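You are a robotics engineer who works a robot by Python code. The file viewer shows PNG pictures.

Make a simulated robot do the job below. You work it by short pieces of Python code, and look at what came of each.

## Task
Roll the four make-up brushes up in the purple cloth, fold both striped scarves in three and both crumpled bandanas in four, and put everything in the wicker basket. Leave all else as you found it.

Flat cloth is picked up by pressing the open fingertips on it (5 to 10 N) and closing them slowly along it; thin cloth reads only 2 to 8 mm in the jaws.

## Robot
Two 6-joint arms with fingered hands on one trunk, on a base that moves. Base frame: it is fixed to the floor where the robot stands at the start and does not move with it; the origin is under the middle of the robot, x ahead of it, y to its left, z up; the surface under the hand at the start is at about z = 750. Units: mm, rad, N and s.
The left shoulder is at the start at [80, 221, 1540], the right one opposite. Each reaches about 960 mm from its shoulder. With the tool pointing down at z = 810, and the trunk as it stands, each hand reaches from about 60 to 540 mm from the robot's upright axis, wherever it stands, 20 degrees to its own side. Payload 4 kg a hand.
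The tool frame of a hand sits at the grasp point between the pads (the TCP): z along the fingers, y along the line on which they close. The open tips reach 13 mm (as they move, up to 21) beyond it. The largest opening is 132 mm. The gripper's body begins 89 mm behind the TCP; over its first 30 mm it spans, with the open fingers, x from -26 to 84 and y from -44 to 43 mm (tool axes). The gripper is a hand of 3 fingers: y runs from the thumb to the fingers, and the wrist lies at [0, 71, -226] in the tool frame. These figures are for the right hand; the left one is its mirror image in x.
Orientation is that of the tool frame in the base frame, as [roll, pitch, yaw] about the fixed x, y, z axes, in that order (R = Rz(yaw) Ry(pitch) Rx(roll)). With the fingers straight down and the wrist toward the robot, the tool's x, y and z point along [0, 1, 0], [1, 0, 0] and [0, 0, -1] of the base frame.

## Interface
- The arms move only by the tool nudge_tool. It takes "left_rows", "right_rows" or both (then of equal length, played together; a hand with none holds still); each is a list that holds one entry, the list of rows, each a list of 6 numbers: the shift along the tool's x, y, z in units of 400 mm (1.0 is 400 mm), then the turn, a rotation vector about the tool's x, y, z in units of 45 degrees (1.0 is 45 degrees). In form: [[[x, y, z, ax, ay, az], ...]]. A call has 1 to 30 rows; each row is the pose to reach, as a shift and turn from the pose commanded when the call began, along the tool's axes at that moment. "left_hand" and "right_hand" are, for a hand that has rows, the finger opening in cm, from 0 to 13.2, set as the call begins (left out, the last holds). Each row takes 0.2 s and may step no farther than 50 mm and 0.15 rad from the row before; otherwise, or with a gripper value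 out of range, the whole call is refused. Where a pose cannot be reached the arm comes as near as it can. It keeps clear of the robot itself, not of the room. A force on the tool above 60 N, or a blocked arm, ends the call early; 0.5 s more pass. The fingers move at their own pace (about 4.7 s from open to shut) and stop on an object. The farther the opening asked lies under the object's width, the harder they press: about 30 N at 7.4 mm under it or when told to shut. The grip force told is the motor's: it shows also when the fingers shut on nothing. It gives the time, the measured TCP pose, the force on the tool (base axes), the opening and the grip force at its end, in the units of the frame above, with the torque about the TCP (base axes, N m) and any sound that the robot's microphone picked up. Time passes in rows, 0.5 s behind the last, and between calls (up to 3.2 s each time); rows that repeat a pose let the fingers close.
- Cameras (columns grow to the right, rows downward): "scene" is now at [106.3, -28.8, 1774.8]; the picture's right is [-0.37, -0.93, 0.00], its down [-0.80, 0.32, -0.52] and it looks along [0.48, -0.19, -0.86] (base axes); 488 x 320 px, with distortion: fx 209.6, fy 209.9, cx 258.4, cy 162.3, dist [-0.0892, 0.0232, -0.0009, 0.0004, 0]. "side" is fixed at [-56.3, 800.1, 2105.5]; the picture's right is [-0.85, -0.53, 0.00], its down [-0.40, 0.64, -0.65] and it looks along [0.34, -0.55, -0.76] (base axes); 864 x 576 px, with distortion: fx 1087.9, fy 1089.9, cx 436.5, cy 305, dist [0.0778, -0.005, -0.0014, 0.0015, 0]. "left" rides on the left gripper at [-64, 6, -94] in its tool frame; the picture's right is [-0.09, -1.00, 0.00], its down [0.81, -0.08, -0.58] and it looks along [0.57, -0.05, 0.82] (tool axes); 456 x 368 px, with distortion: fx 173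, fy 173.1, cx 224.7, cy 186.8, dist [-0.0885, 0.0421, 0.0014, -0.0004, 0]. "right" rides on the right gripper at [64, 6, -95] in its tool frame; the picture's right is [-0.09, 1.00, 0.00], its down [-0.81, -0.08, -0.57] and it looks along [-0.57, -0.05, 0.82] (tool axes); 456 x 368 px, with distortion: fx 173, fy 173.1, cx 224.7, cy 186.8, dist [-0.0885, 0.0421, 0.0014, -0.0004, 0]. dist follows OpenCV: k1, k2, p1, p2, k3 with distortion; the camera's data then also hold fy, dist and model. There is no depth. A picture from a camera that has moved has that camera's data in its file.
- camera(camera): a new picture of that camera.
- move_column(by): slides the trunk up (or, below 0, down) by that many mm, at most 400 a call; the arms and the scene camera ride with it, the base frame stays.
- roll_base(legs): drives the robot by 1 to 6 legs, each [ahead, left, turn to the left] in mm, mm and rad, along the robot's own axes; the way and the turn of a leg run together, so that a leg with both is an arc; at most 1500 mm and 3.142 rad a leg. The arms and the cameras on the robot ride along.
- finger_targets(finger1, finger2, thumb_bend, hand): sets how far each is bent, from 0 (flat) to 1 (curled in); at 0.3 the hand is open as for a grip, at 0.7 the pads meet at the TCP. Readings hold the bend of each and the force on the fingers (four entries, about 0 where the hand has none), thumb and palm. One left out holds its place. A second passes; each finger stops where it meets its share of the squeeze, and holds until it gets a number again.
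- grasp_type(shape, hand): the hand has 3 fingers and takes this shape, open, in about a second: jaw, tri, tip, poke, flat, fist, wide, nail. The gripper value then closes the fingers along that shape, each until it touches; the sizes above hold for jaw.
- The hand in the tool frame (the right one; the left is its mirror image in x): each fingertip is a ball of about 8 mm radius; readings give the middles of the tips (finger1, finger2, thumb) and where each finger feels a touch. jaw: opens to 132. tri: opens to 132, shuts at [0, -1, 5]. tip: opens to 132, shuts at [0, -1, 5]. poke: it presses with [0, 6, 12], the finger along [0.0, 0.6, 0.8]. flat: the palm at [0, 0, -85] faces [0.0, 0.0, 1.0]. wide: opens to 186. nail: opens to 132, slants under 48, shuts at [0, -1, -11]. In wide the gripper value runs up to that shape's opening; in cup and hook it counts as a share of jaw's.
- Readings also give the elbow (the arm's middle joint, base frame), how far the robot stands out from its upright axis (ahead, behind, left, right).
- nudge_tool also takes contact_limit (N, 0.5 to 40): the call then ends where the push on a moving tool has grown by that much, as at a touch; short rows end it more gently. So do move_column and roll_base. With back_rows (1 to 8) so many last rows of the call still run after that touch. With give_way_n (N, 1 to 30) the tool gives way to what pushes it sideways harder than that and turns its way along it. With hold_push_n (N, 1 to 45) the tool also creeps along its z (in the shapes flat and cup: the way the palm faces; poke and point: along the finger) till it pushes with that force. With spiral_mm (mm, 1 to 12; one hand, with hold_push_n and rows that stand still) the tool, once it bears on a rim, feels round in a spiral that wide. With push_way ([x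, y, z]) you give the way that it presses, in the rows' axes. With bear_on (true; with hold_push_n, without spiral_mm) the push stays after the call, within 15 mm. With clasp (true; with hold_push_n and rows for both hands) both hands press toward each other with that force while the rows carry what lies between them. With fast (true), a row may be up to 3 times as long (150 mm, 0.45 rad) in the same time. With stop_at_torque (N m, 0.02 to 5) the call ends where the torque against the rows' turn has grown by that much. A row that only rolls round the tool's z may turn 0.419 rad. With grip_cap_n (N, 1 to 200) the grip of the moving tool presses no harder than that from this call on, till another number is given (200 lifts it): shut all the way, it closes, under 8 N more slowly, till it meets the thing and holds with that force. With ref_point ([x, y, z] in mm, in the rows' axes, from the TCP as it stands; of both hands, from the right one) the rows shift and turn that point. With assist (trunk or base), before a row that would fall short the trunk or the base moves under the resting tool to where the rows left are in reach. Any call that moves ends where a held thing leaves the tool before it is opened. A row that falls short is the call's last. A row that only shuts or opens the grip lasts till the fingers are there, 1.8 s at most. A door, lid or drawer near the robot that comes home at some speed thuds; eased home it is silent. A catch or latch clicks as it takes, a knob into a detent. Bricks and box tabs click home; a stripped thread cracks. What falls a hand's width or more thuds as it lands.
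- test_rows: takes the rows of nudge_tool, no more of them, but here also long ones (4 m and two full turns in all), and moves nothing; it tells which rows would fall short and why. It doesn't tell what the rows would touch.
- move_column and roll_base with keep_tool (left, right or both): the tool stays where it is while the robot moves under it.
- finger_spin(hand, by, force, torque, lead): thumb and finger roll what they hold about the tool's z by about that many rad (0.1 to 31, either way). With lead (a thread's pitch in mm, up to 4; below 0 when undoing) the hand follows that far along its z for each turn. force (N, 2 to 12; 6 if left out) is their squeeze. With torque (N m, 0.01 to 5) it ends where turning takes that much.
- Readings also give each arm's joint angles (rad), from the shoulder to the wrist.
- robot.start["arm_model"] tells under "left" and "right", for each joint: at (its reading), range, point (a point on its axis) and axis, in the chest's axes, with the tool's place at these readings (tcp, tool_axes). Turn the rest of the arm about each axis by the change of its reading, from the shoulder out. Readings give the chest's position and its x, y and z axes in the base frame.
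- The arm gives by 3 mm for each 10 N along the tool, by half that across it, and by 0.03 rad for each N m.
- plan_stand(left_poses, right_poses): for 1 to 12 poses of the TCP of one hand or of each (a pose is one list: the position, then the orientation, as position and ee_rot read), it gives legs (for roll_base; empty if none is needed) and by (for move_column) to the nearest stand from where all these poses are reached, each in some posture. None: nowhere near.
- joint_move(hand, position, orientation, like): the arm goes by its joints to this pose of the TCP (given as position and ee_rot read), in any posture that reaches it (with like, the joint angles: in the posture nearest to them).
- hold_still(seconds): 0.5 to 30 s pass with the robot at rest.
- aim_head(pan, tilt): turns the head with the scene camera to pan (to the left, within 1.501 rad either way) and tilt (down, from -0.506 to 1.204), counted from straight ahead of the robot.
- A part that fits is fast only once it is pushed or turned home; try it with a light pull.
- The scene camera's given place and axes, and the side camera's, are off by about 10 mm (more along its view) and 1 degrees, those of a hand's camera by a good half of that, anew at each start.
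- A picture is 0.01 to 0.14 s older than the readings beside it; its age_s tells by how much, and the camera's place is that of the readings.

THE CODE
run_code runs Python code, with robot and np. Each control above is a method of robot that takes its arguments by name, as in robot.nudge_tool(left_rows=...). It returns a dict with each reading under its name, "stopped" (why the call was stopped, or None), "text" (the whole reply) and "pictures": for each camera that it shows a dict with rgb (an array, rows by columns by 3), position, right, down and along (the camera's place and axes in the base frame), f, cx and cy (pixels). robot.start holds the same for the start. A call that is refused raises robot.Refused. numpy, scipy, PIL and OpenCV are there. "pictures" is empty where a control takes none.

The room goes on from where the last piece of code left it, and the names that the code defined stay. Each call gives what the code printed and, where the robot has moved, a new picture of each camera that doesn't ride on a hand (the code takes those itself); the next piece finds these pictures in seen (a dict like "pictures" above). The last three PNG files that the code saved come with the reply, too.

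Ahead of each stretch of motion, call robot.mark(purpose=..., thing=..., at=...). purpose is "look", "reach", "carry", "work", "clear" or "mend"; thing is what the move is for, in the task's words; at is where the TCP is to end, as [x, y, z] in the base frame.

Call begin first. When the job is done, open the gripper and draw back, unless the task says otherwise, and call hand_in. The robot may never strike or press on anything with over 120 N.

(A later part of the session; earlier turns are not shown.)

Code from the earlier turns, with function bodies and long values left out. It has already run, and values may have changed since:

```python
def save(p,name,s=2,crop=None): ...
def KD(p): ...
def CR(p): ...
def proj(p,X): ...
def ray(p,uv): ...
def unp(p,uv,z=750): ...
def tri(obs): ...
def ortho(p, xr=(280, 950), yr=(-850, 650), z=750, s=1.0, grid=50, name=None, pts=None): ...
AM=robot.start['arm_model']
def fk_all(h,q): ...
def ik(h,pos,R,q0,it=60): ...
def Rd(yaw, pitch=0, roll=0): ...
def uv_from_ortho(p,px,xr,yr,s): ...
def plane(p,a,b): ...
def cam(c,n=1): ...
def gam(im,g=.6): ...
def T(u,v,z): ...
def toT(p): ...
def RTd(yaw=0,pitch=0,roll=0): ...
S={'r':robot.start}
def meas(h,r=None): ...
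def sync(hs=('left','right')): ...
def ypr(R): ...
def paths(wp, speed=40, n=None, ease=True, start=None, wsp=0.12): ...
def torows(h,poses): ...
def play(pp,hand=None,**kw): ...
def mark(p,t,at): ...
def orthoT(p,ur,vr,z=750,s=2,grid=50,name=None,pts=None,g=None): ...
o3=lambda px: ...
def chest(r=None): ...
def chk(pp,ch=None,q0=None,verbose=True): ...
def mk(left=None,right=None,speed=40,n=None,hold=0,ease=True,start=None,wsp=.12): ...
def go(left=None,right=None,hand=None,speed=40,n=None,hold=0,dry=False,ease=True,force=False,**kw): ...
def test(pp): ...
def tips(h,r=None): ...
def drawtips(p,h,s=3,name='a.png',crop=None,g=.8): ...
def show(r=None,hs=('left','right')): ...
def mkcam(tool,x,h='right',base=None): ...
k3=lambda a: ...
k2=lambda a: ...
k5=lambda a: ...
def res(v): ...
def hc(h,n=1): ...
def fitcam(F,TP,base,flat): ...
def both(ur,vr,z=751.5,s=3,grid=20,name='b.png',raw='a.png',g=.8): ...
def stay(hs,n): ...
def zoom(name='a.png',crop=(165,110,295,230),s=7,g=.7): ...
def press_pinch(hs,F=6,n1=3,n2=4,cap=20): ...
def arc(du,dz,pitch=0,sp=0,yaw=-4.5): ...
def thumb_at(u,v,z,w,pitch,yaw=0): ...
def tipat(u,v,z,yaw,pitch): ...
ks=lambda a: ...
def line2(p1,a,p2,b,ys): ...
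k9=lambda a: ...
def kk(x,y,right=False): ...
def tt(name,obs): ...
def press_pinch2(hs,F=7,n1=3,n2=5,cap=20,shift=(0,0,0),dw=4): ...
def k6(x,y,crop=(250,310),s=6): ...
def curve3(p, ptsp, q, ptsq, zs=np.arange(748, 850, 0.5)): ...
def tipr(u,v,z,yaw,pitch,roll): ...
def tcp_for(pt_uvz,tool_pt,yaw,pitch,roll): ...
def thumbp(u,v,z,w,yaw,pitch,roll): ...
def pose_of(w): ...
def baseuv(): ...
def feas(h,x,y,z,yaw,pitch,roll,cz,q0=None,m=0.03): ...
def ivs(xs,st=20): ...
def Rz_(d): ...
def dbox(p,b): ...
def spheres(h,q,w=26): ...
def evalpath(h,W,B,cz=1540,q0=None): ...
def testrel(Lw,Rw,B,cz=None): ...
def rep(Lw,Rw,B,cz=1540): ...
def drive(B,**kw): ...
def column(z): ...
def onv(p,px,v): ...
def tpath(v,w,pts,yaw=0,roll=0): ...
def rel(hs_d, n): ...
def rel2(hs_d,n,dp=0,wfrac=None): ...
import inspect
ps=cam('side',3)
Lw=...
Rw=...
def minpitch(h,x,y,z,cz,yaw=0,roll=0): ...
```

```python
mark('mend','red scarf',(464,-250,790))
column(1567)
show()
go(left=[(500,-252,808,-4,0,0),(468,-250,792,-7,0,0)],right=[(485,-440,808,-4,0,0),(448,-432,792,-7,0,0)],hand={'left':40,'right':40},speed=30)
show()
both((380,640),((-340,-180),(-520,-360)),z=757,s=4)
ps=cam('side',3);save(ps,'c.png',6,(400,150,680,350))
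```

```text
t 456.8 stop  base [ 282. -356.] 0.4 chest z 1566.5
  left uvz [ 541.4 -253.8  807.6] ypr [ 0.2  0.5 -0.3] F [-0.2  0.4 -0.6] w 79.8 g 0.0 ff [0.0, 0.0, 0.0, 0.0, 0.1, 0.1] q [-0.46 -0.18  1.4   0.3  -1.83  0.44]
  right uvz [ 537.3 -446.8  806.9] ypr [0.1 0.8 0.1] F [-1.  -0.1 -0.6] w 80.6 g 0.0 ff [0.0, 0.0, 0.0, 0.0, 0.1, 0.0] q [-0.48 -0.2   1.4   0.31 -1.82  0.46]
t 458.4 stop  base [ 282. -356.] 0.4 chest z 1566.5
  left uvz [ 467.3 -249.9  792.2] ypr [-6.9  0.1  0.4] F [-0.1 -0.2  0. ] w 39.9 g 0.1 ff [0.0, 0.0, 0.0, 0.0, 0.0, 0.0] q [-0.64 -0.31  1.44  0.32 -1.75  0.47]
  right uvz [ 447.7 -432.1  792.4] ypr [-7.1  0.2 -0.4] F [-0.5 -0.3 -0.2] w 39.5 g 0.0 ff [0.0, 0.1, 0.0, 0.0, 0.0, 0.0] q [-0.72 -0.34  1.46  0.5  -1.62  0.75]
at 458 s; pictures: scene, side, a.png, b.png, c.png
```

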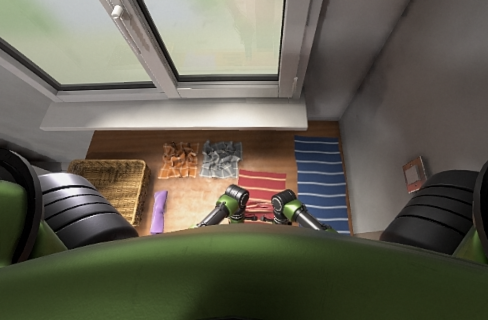

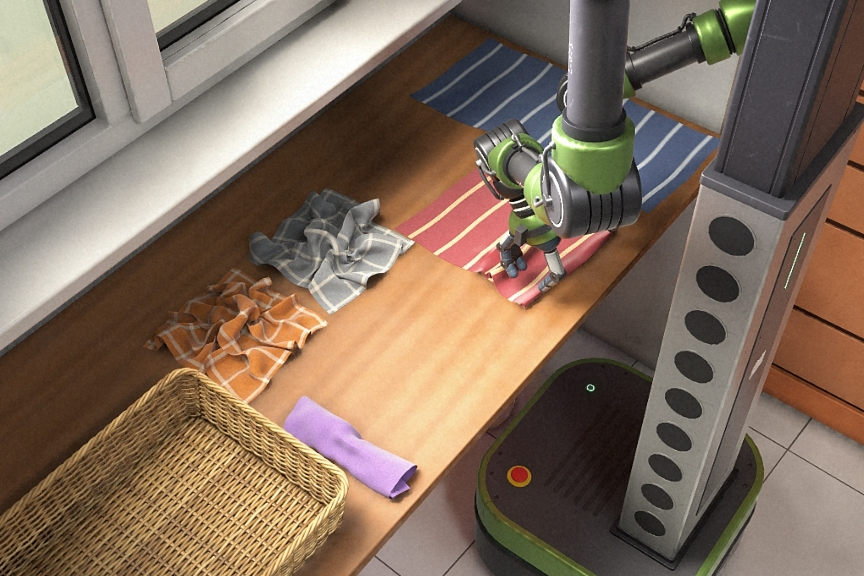

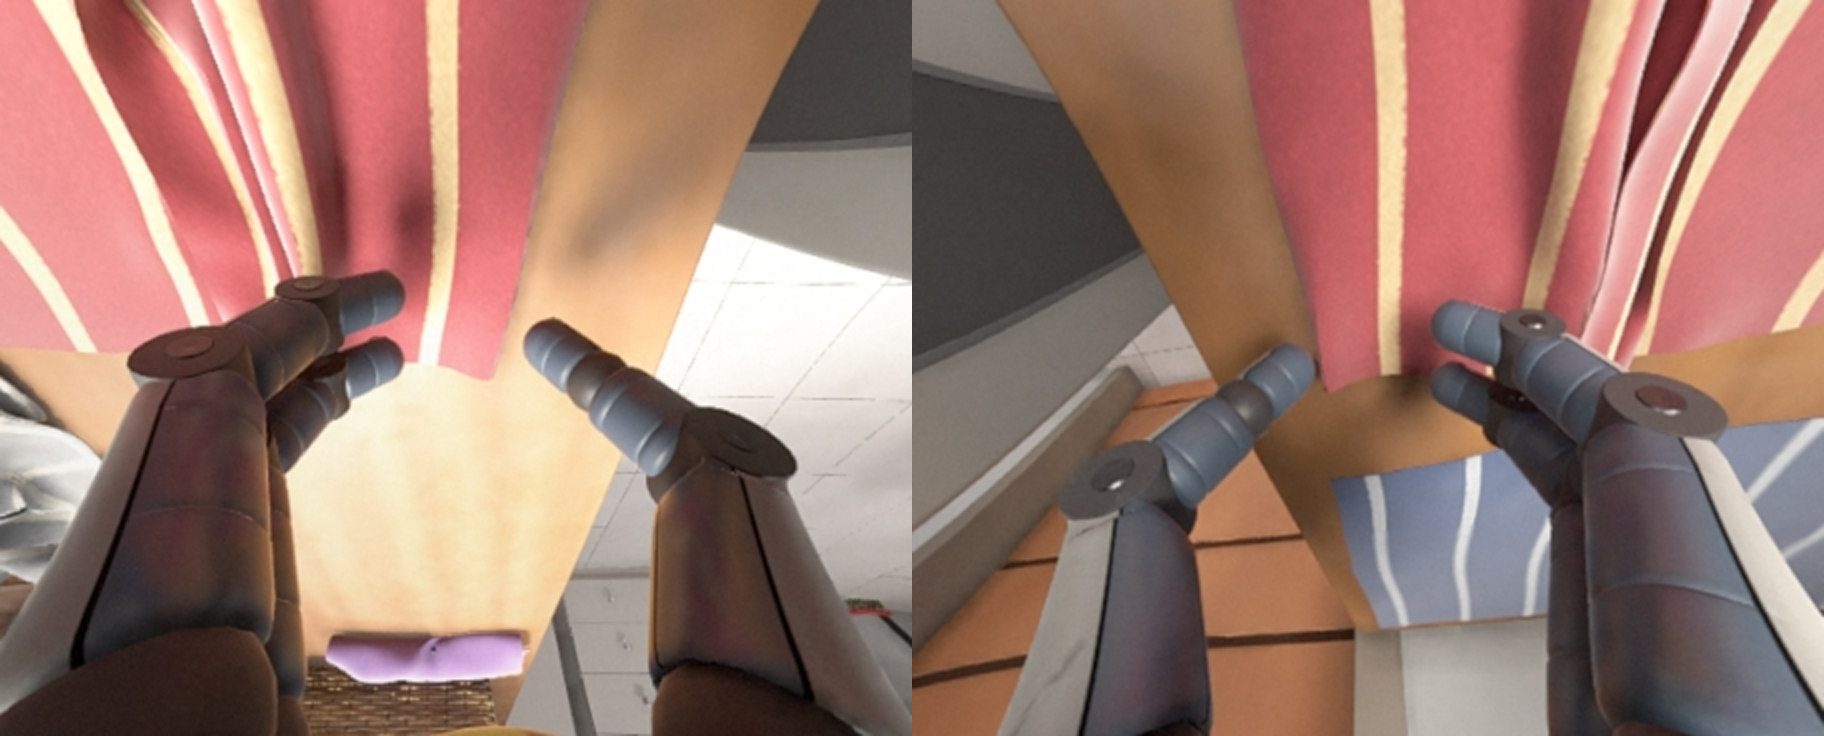

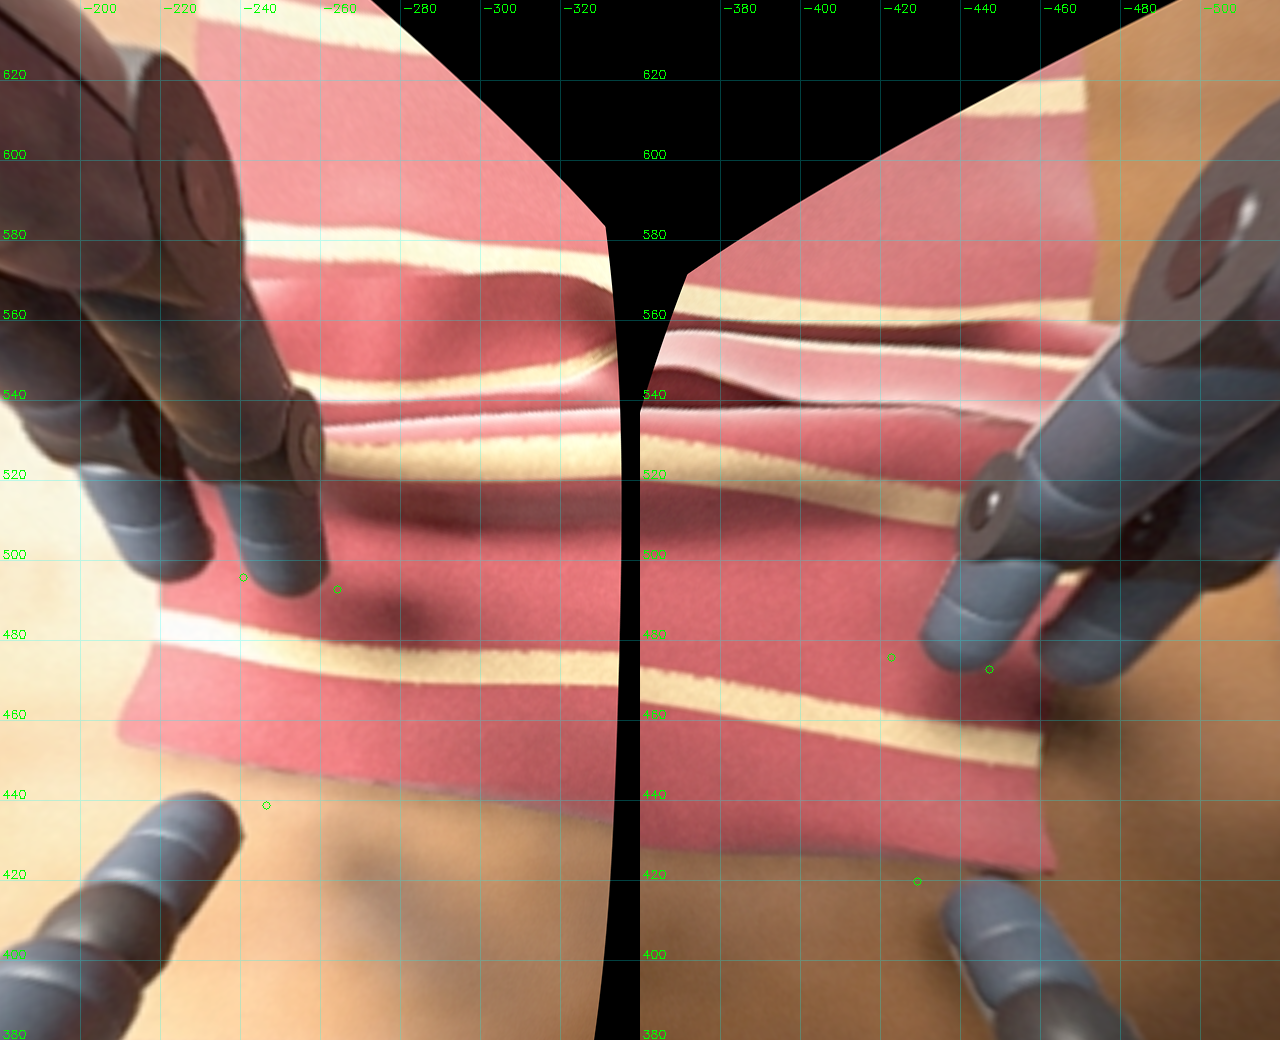

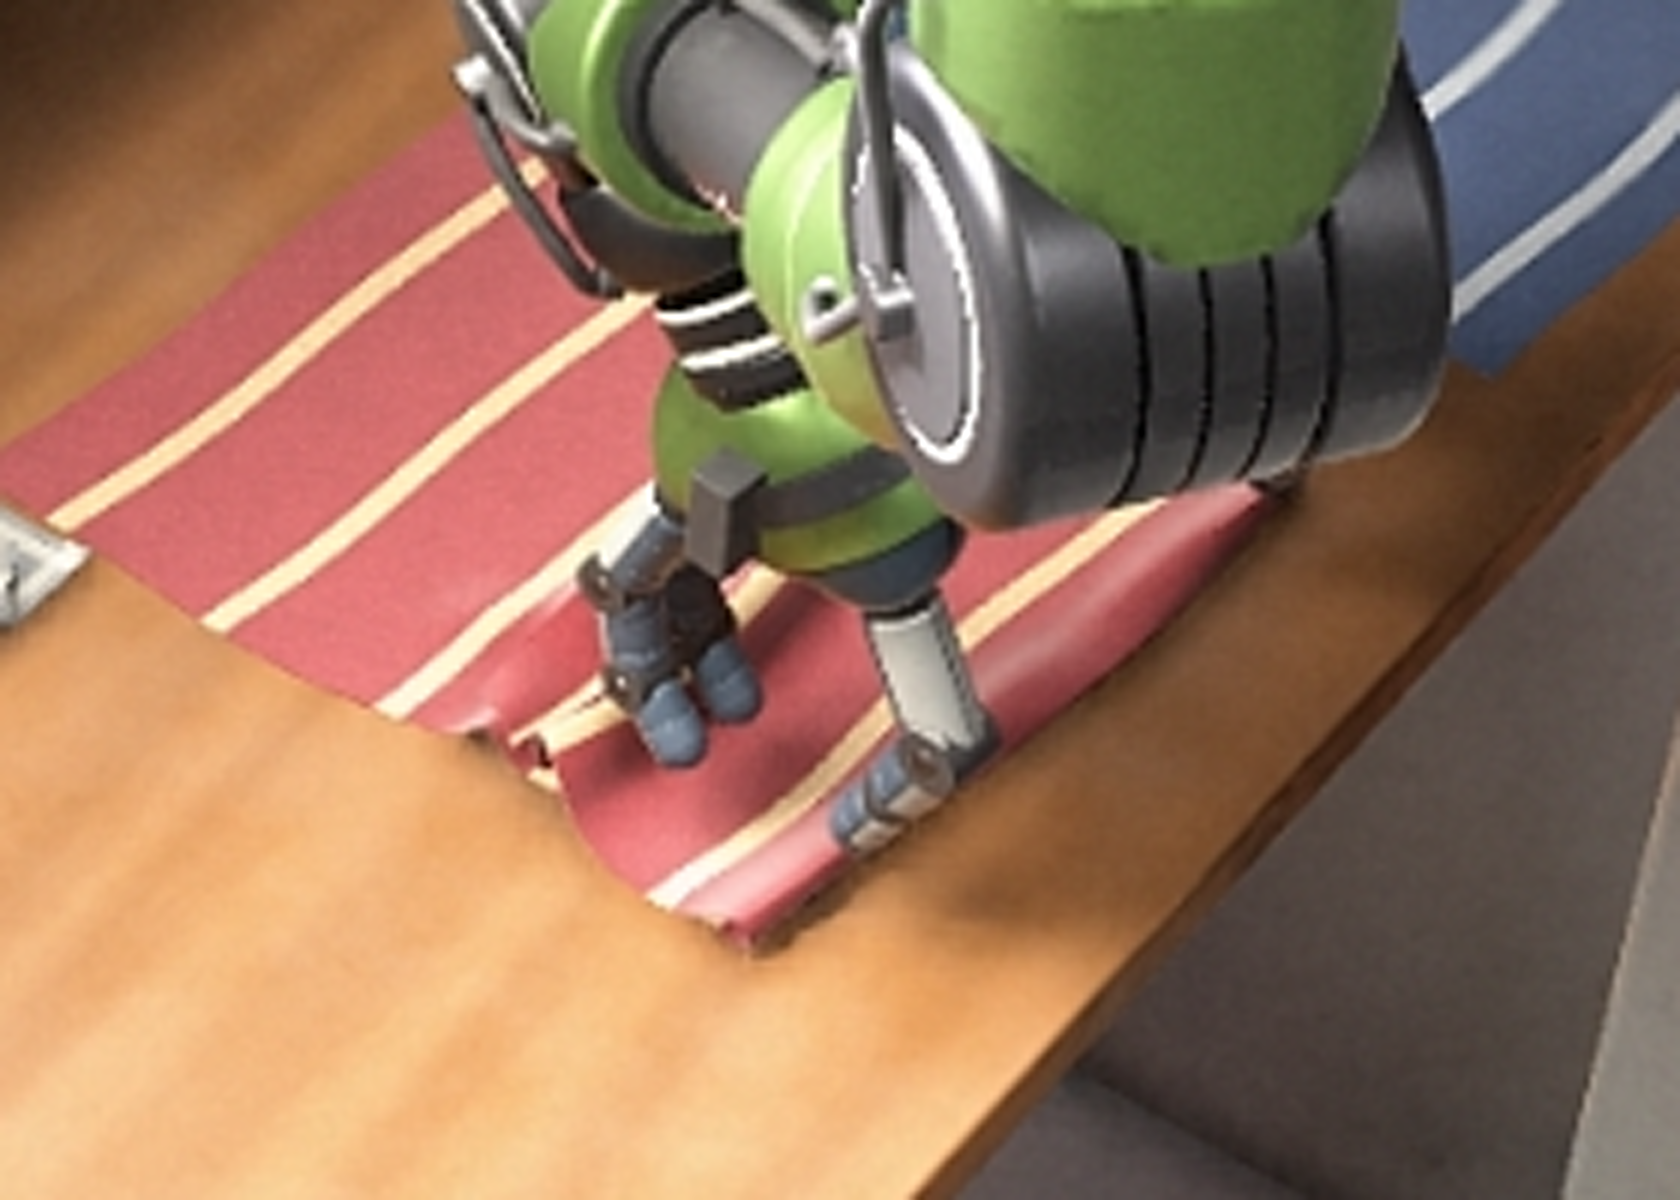

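```python
mark('mend','red scarf',(467,-250,766))
go(left=[(467,-250,767.5,-7,3,0)],right=[(443.5,-431,767.5,-7,3,0)],speed=12)
press_pinch(['left','right'],F=6,n1=3,n2=8)
both((380,600),((-340,-180),(-520,-360)),z=757,s=4)
ps=cam('side',3);save(ps,'c.png',6,(400,150,680,350))
print(S['r']['left_fingertips'],S['r']['right_fingertips'])
```

```text
t 465.2 stop  base [ 282. -356.] 0.4 chest z 1566.6
  left uvz [ 466.9 -250.4  765.4] ypr [-6.8  3.5  0.3] F [-1.5 -3.   6.4] w 0.0 g 20.1 ff [0.1, 0.0, 0.0, 0.1, 0.1, 0.0] q [-0.68 -0.3   1.35  0.31 -1.62  0.48]
  right uvz [ 442.8 -430.3  764.9] ypr [-7.1  3.  -0.1] F [-2.   0.9  6.8] w 0.0 g 19.9 ff [0.0, 0.0, 0.0, 0.1, 0.0, 0.1] q [-0.78 -0.33  1.37  0.5  -1.49  0.75]
  extra {'left_mean force': [-1.63, -2.52, 5.0], 'right_mean force': [-1.69, 1.96, 5.8]}
[[-11.8, 4.4, 5.0], [12.2, 4.5, 6.4], [-0.1, -5.3, 4.0]] [[11.9, 0.5, 4.7], [-12.2, 1.0, 4.7], [-0.4, -7.8, 2.9]]
at 465 s; pictures: scene, side, a.png, b.png, c.png
```

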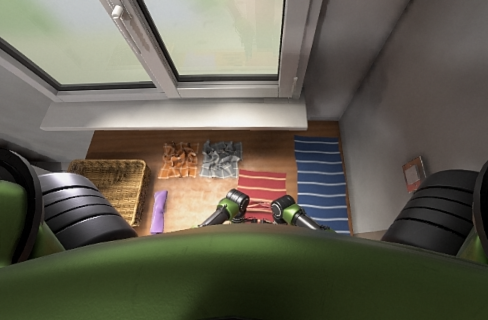

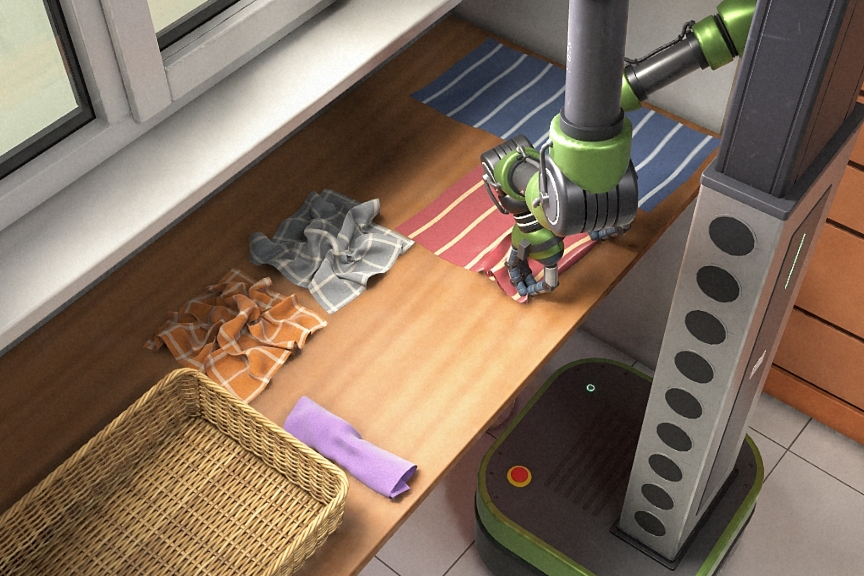

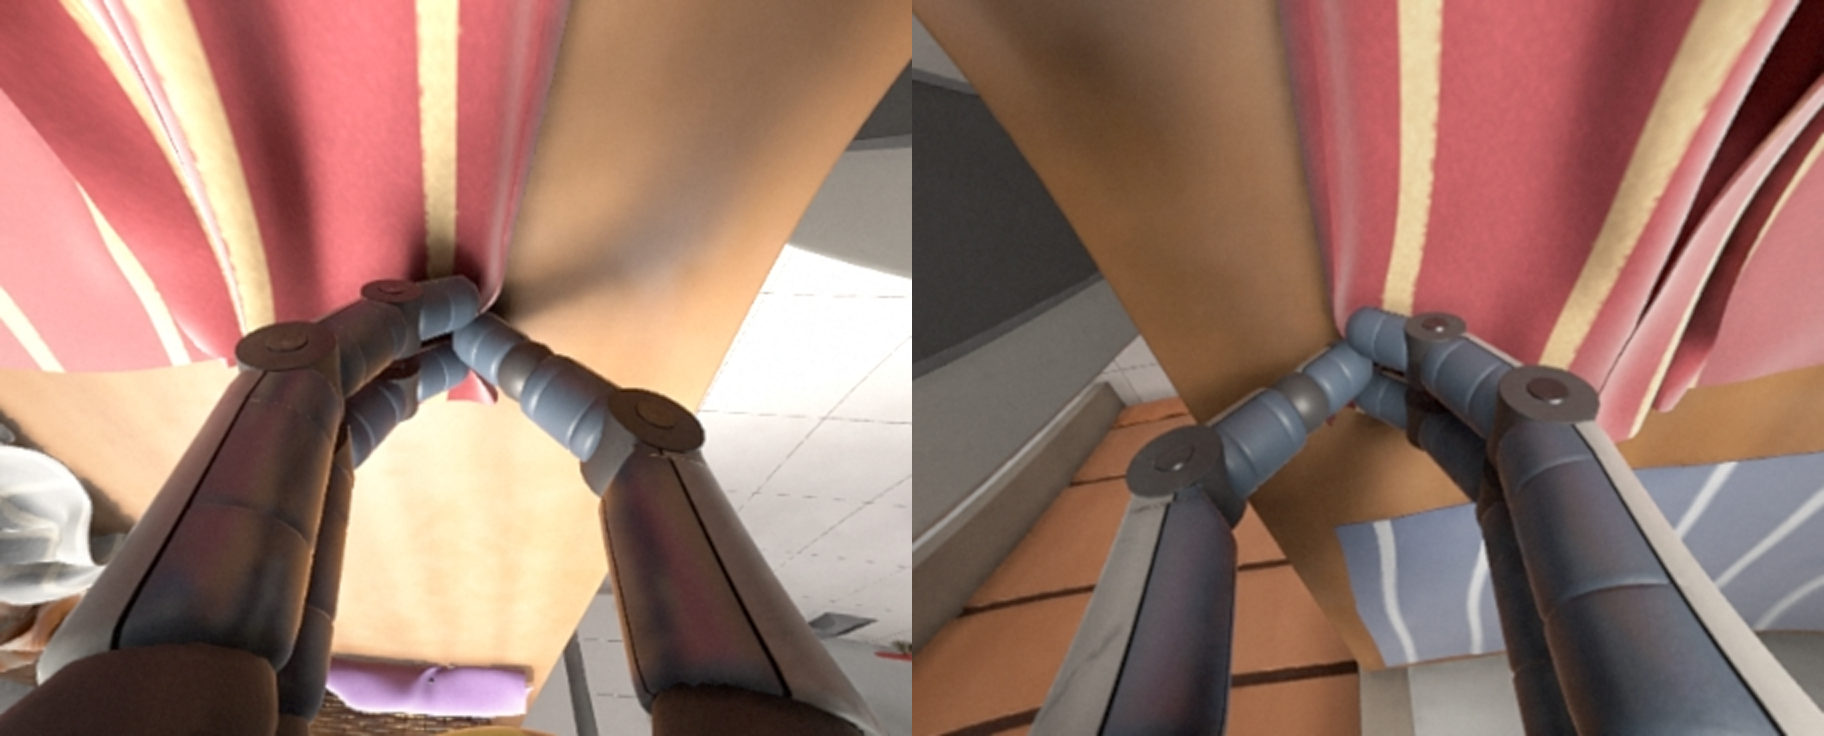

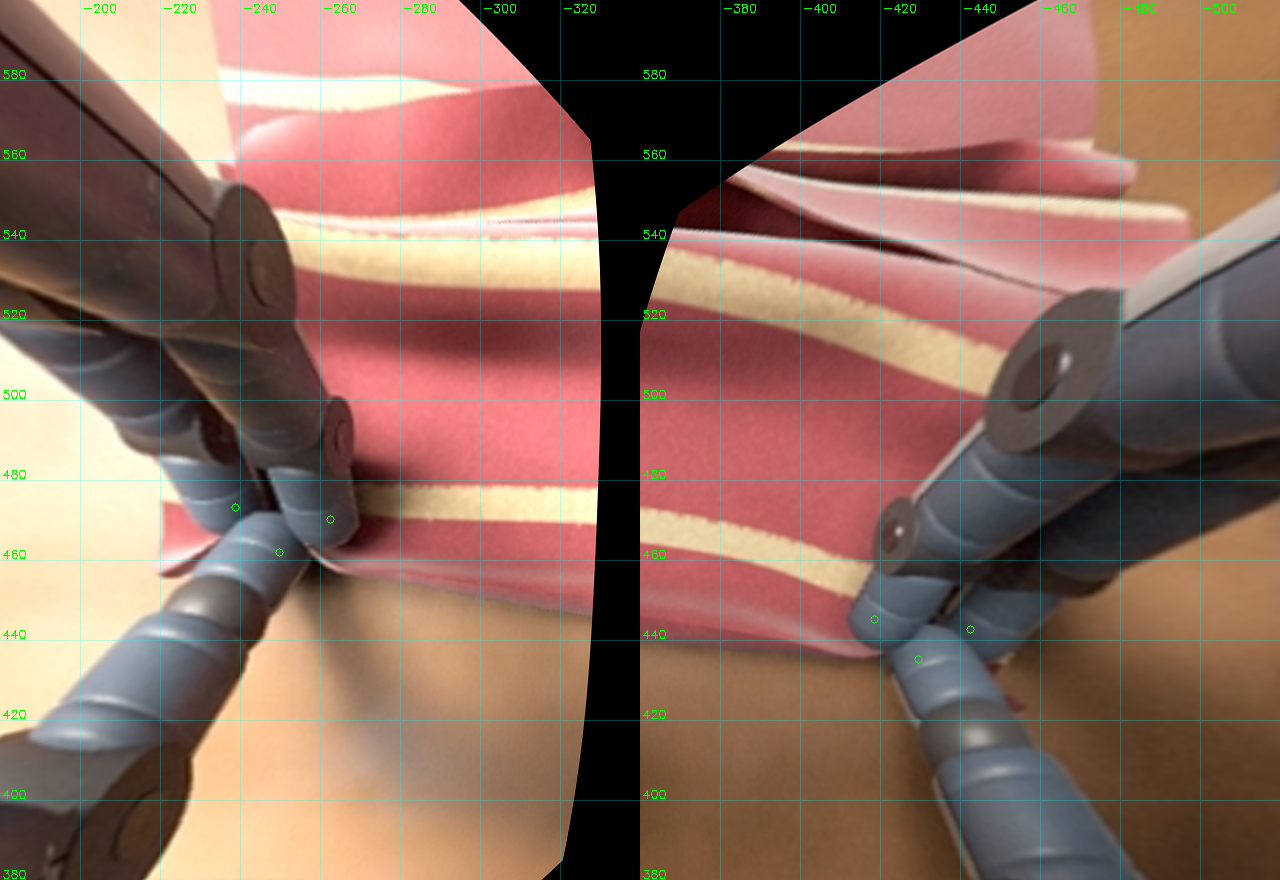

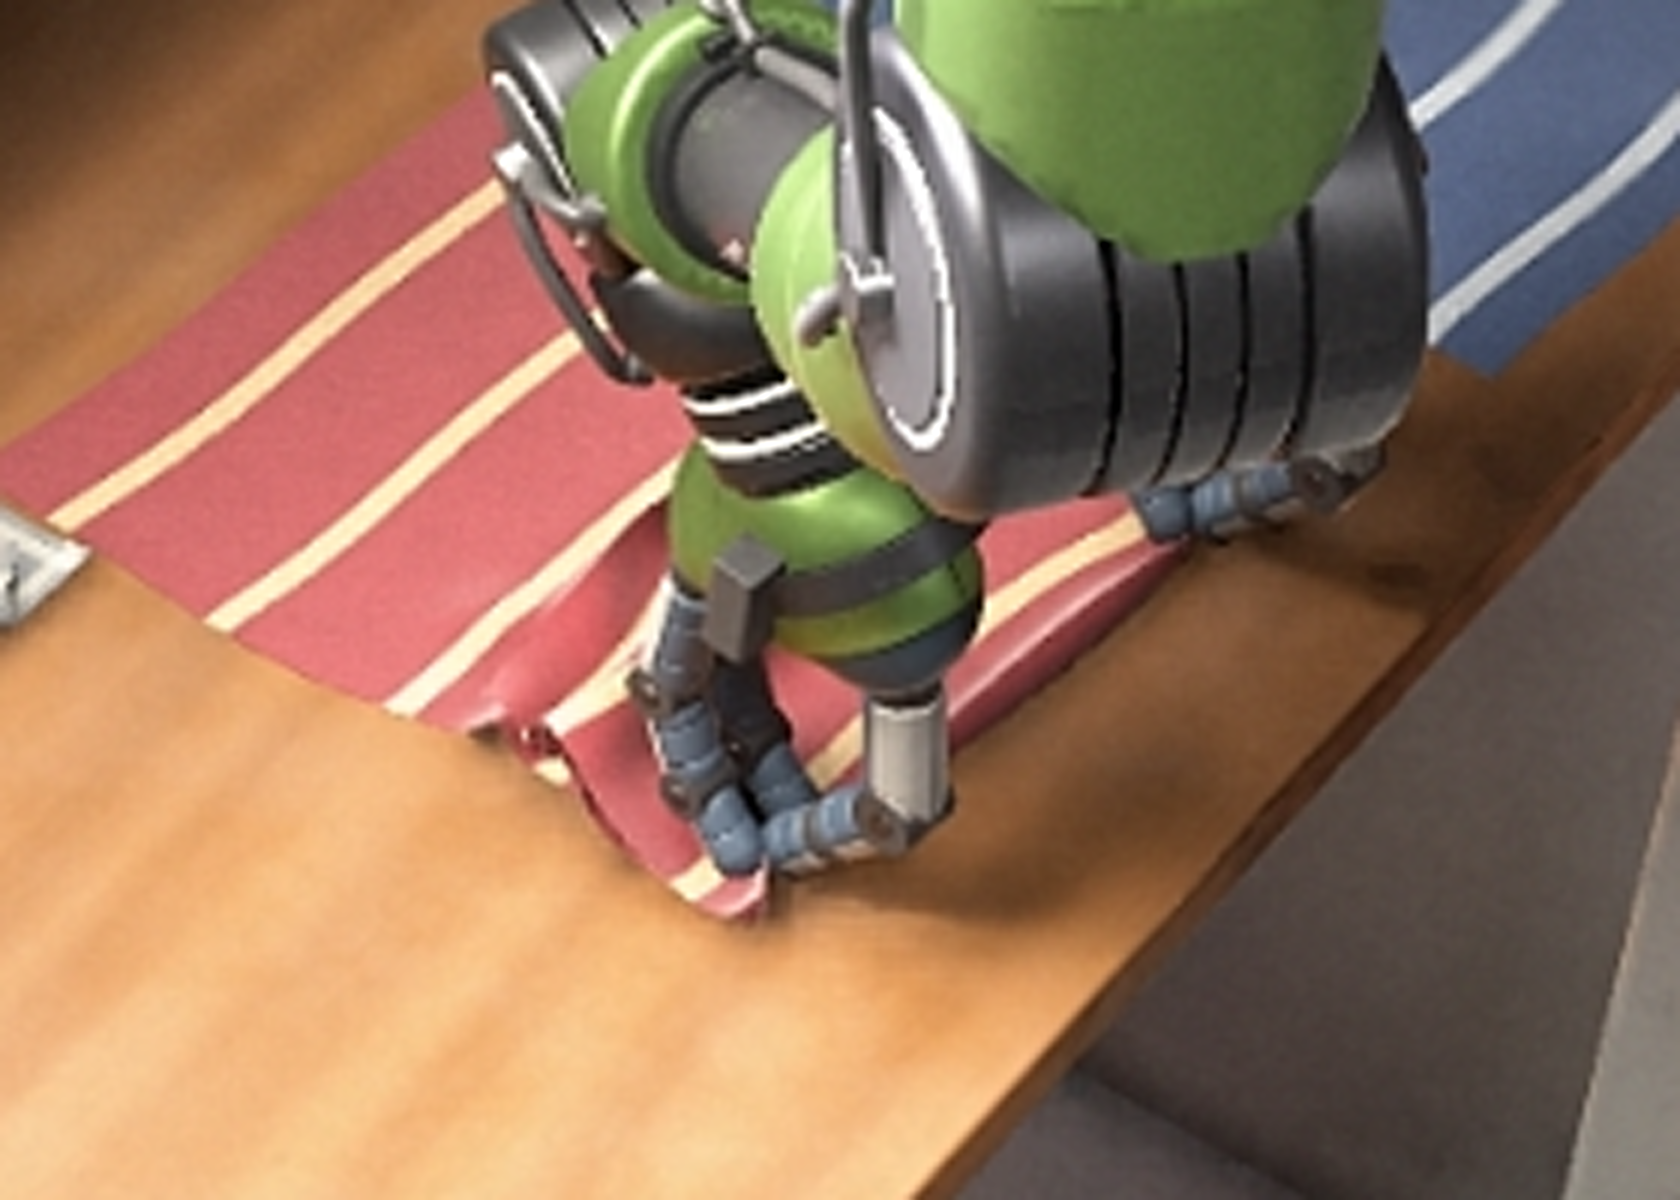

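```python
play(rel({'left':(0,0,14),'right':(2,0,14)},3))
show()
both(None,None)
ps=cam('side',3);save(ps,'c.png',6,(400,150,680,350))
print(S['r']['left_fingertips'],S['r']['right_fingertips'])
```

```text
t 466.2 stop  base [ 282. -356.] 0.4 chest z 1566.5
  left uvz [ 467.  -250.   777.5] ypr [-6.8  3.5  0.3] F [-0.6 -2.3 -0.3] w 0.0 g 19.8 ff [0.1, 0.0, 0.0, 0.0, 0.0, 0.0] q [-0.68 -0.32  1.41  0.31 -1.66  0.49]
  right uvz [ 445.1 -430.2  777.3] ypr [-7.1  3.1 -0.2] F [-0.4  1.9 -0.3] w 0.0 g 20.1 ff [0.0, 0.1, 0.0, 0.0, 0.0, 0.0] q [-0.77 -0.34  1.43  0.49 -1.52  0.76]
[[-11.8, 4.4, 5.0], [12.2, 4.5, 6.4], [-0.1, -5.3, 4.0]] [[11.9, 0.5, 4.7], [-12.2, 0.2, 3.8], [-0.4, -7.8, 2.9]]
at 466 s; pictures: scene, side, a.png, c.png
```

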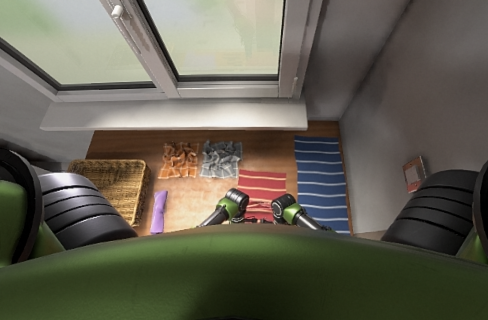

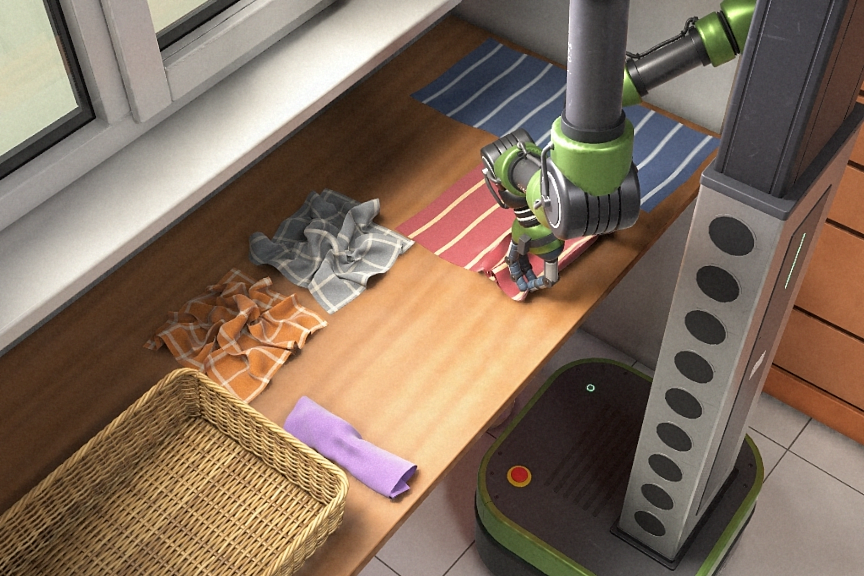

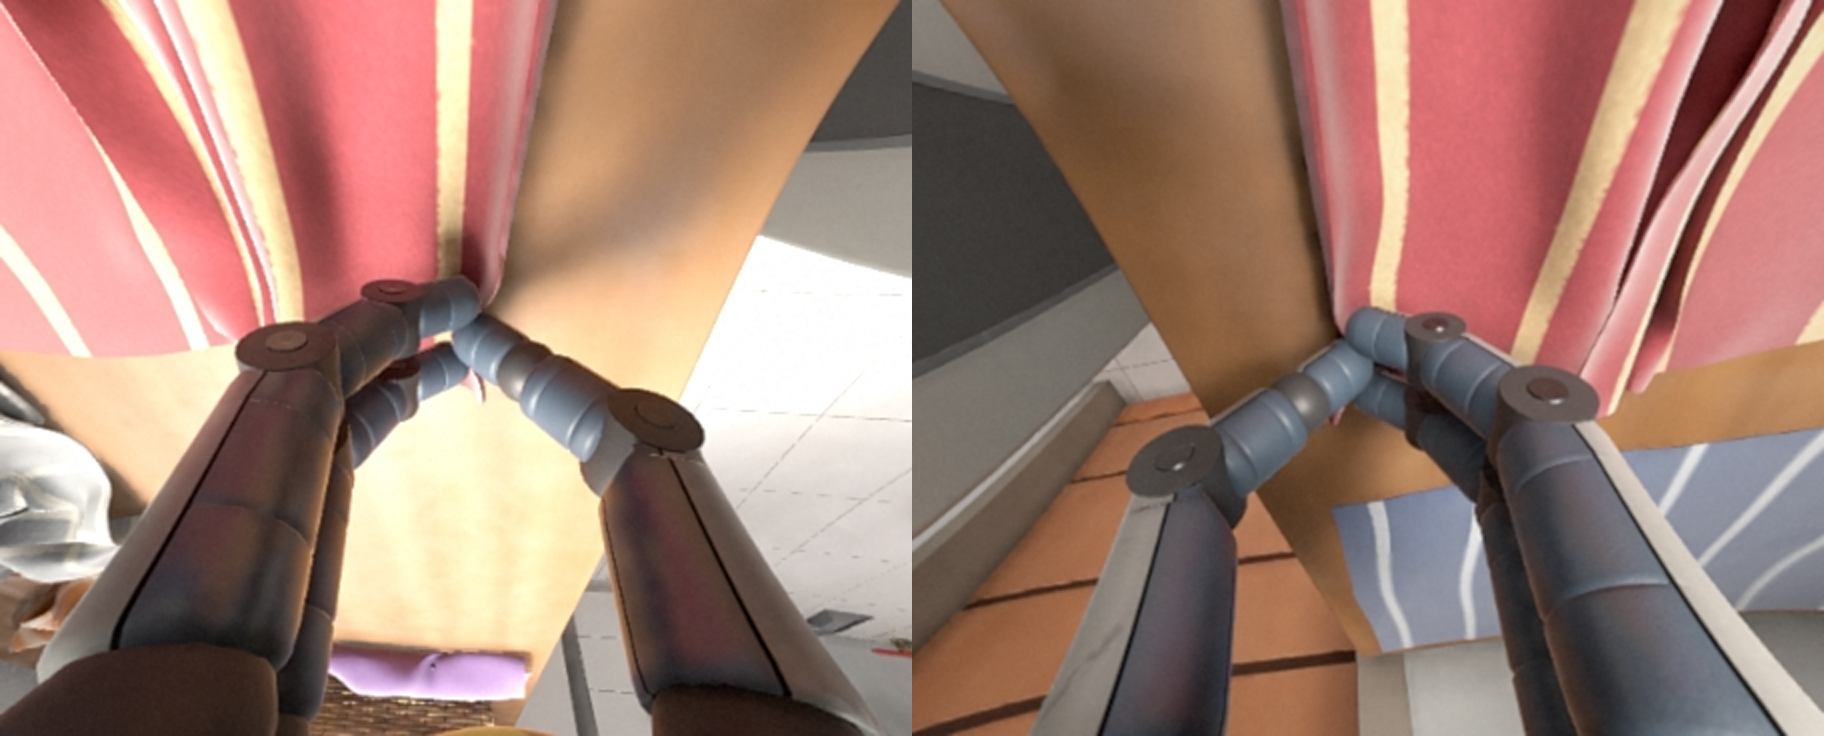

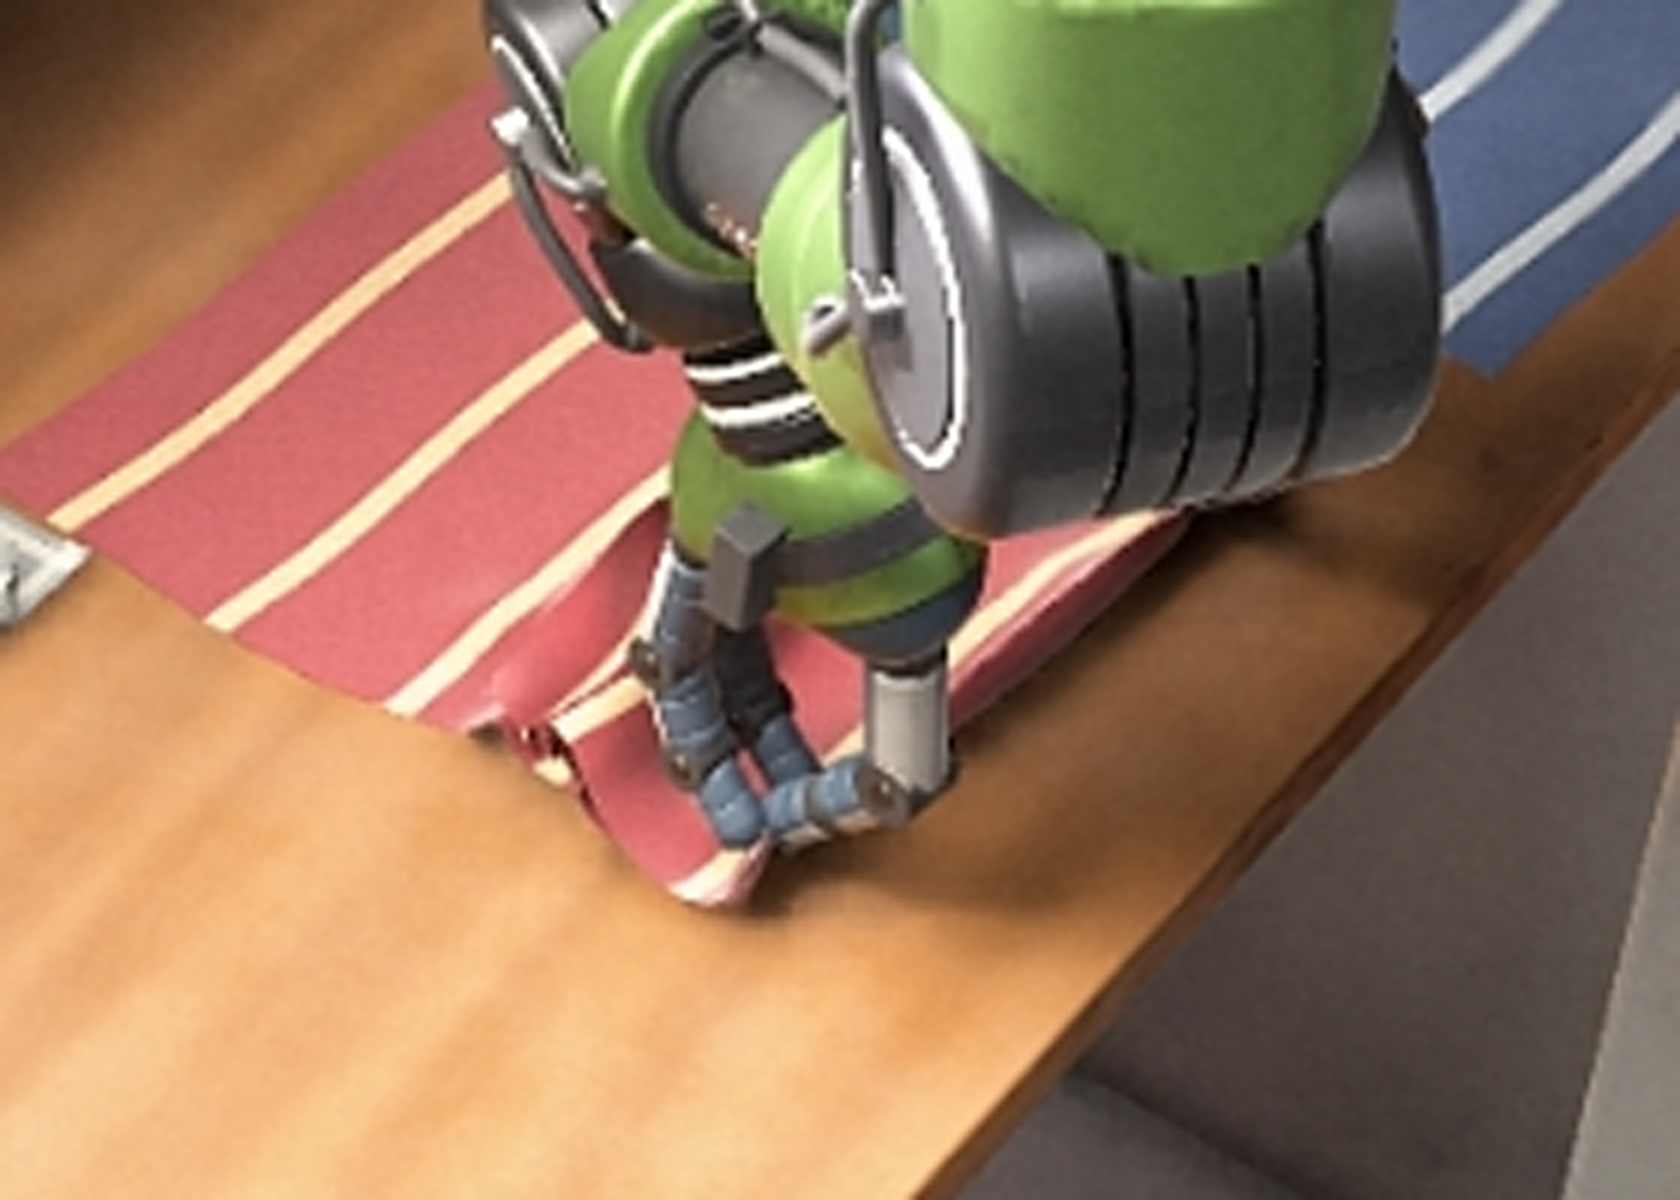

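```python
Lw=[(462,-250,820,-5,5,0),(455,-250,890,-2,11,0),(450,-250,950,0,15,0)]
Rw=[(447,-430,820,-5,5,0),(449,-430,890,-2,11,0),(450,-430,950,0,15,0)]
pp=go(left=Lw,right=Rw,speed=25,dry=True); r=test(pp)
if 'fall short' not in r['text']:
    mark('work','red scarf',(450,-250,950))
    play(pp); show()
    both(None,None)
    ps=cam('side',3);save(ps,'c.png',5,(380,100,700,350))
```

```text
chk left 9 rows; bad [] margin(rad,joint,row) (0.19, 5.0, 8.0) maxdq 0.11
 chk right 9 rows; bad [] margin(rad,joint,row) (0.21, 5.0, 8.0) maxdq 0.1
test 9 rows: ['every row is in reach']
t 468.6 stop  base [ 282. -356.] 0.4 chest z 1566.5
  left uvz [ 449.6 -249.5  950.5] ypr [-0.3 14.8 -0.2] F [-0.4 -1.9  0.5] w 0.0 g 20.0 ff [0.1, 0.1, 0.1, 0.1, 0.0, 0.1] q [-0.88 -0.62  2.15  0.34 -1.81  0.9 ]
  right uvz [ 449.8 -430.2  950.6] ypr [-0.2 15.1  0.1] F [0.  1.6 0.1] w 0.0 g 19.7 ff [0.0, 0.0, 0.0, 0.1, 0.1, 0.0] q [-0.98 -0.57  2.13  0.37 -1.78  1.03]
at 470 s; pictures: scene, side, a.png, c.png
```

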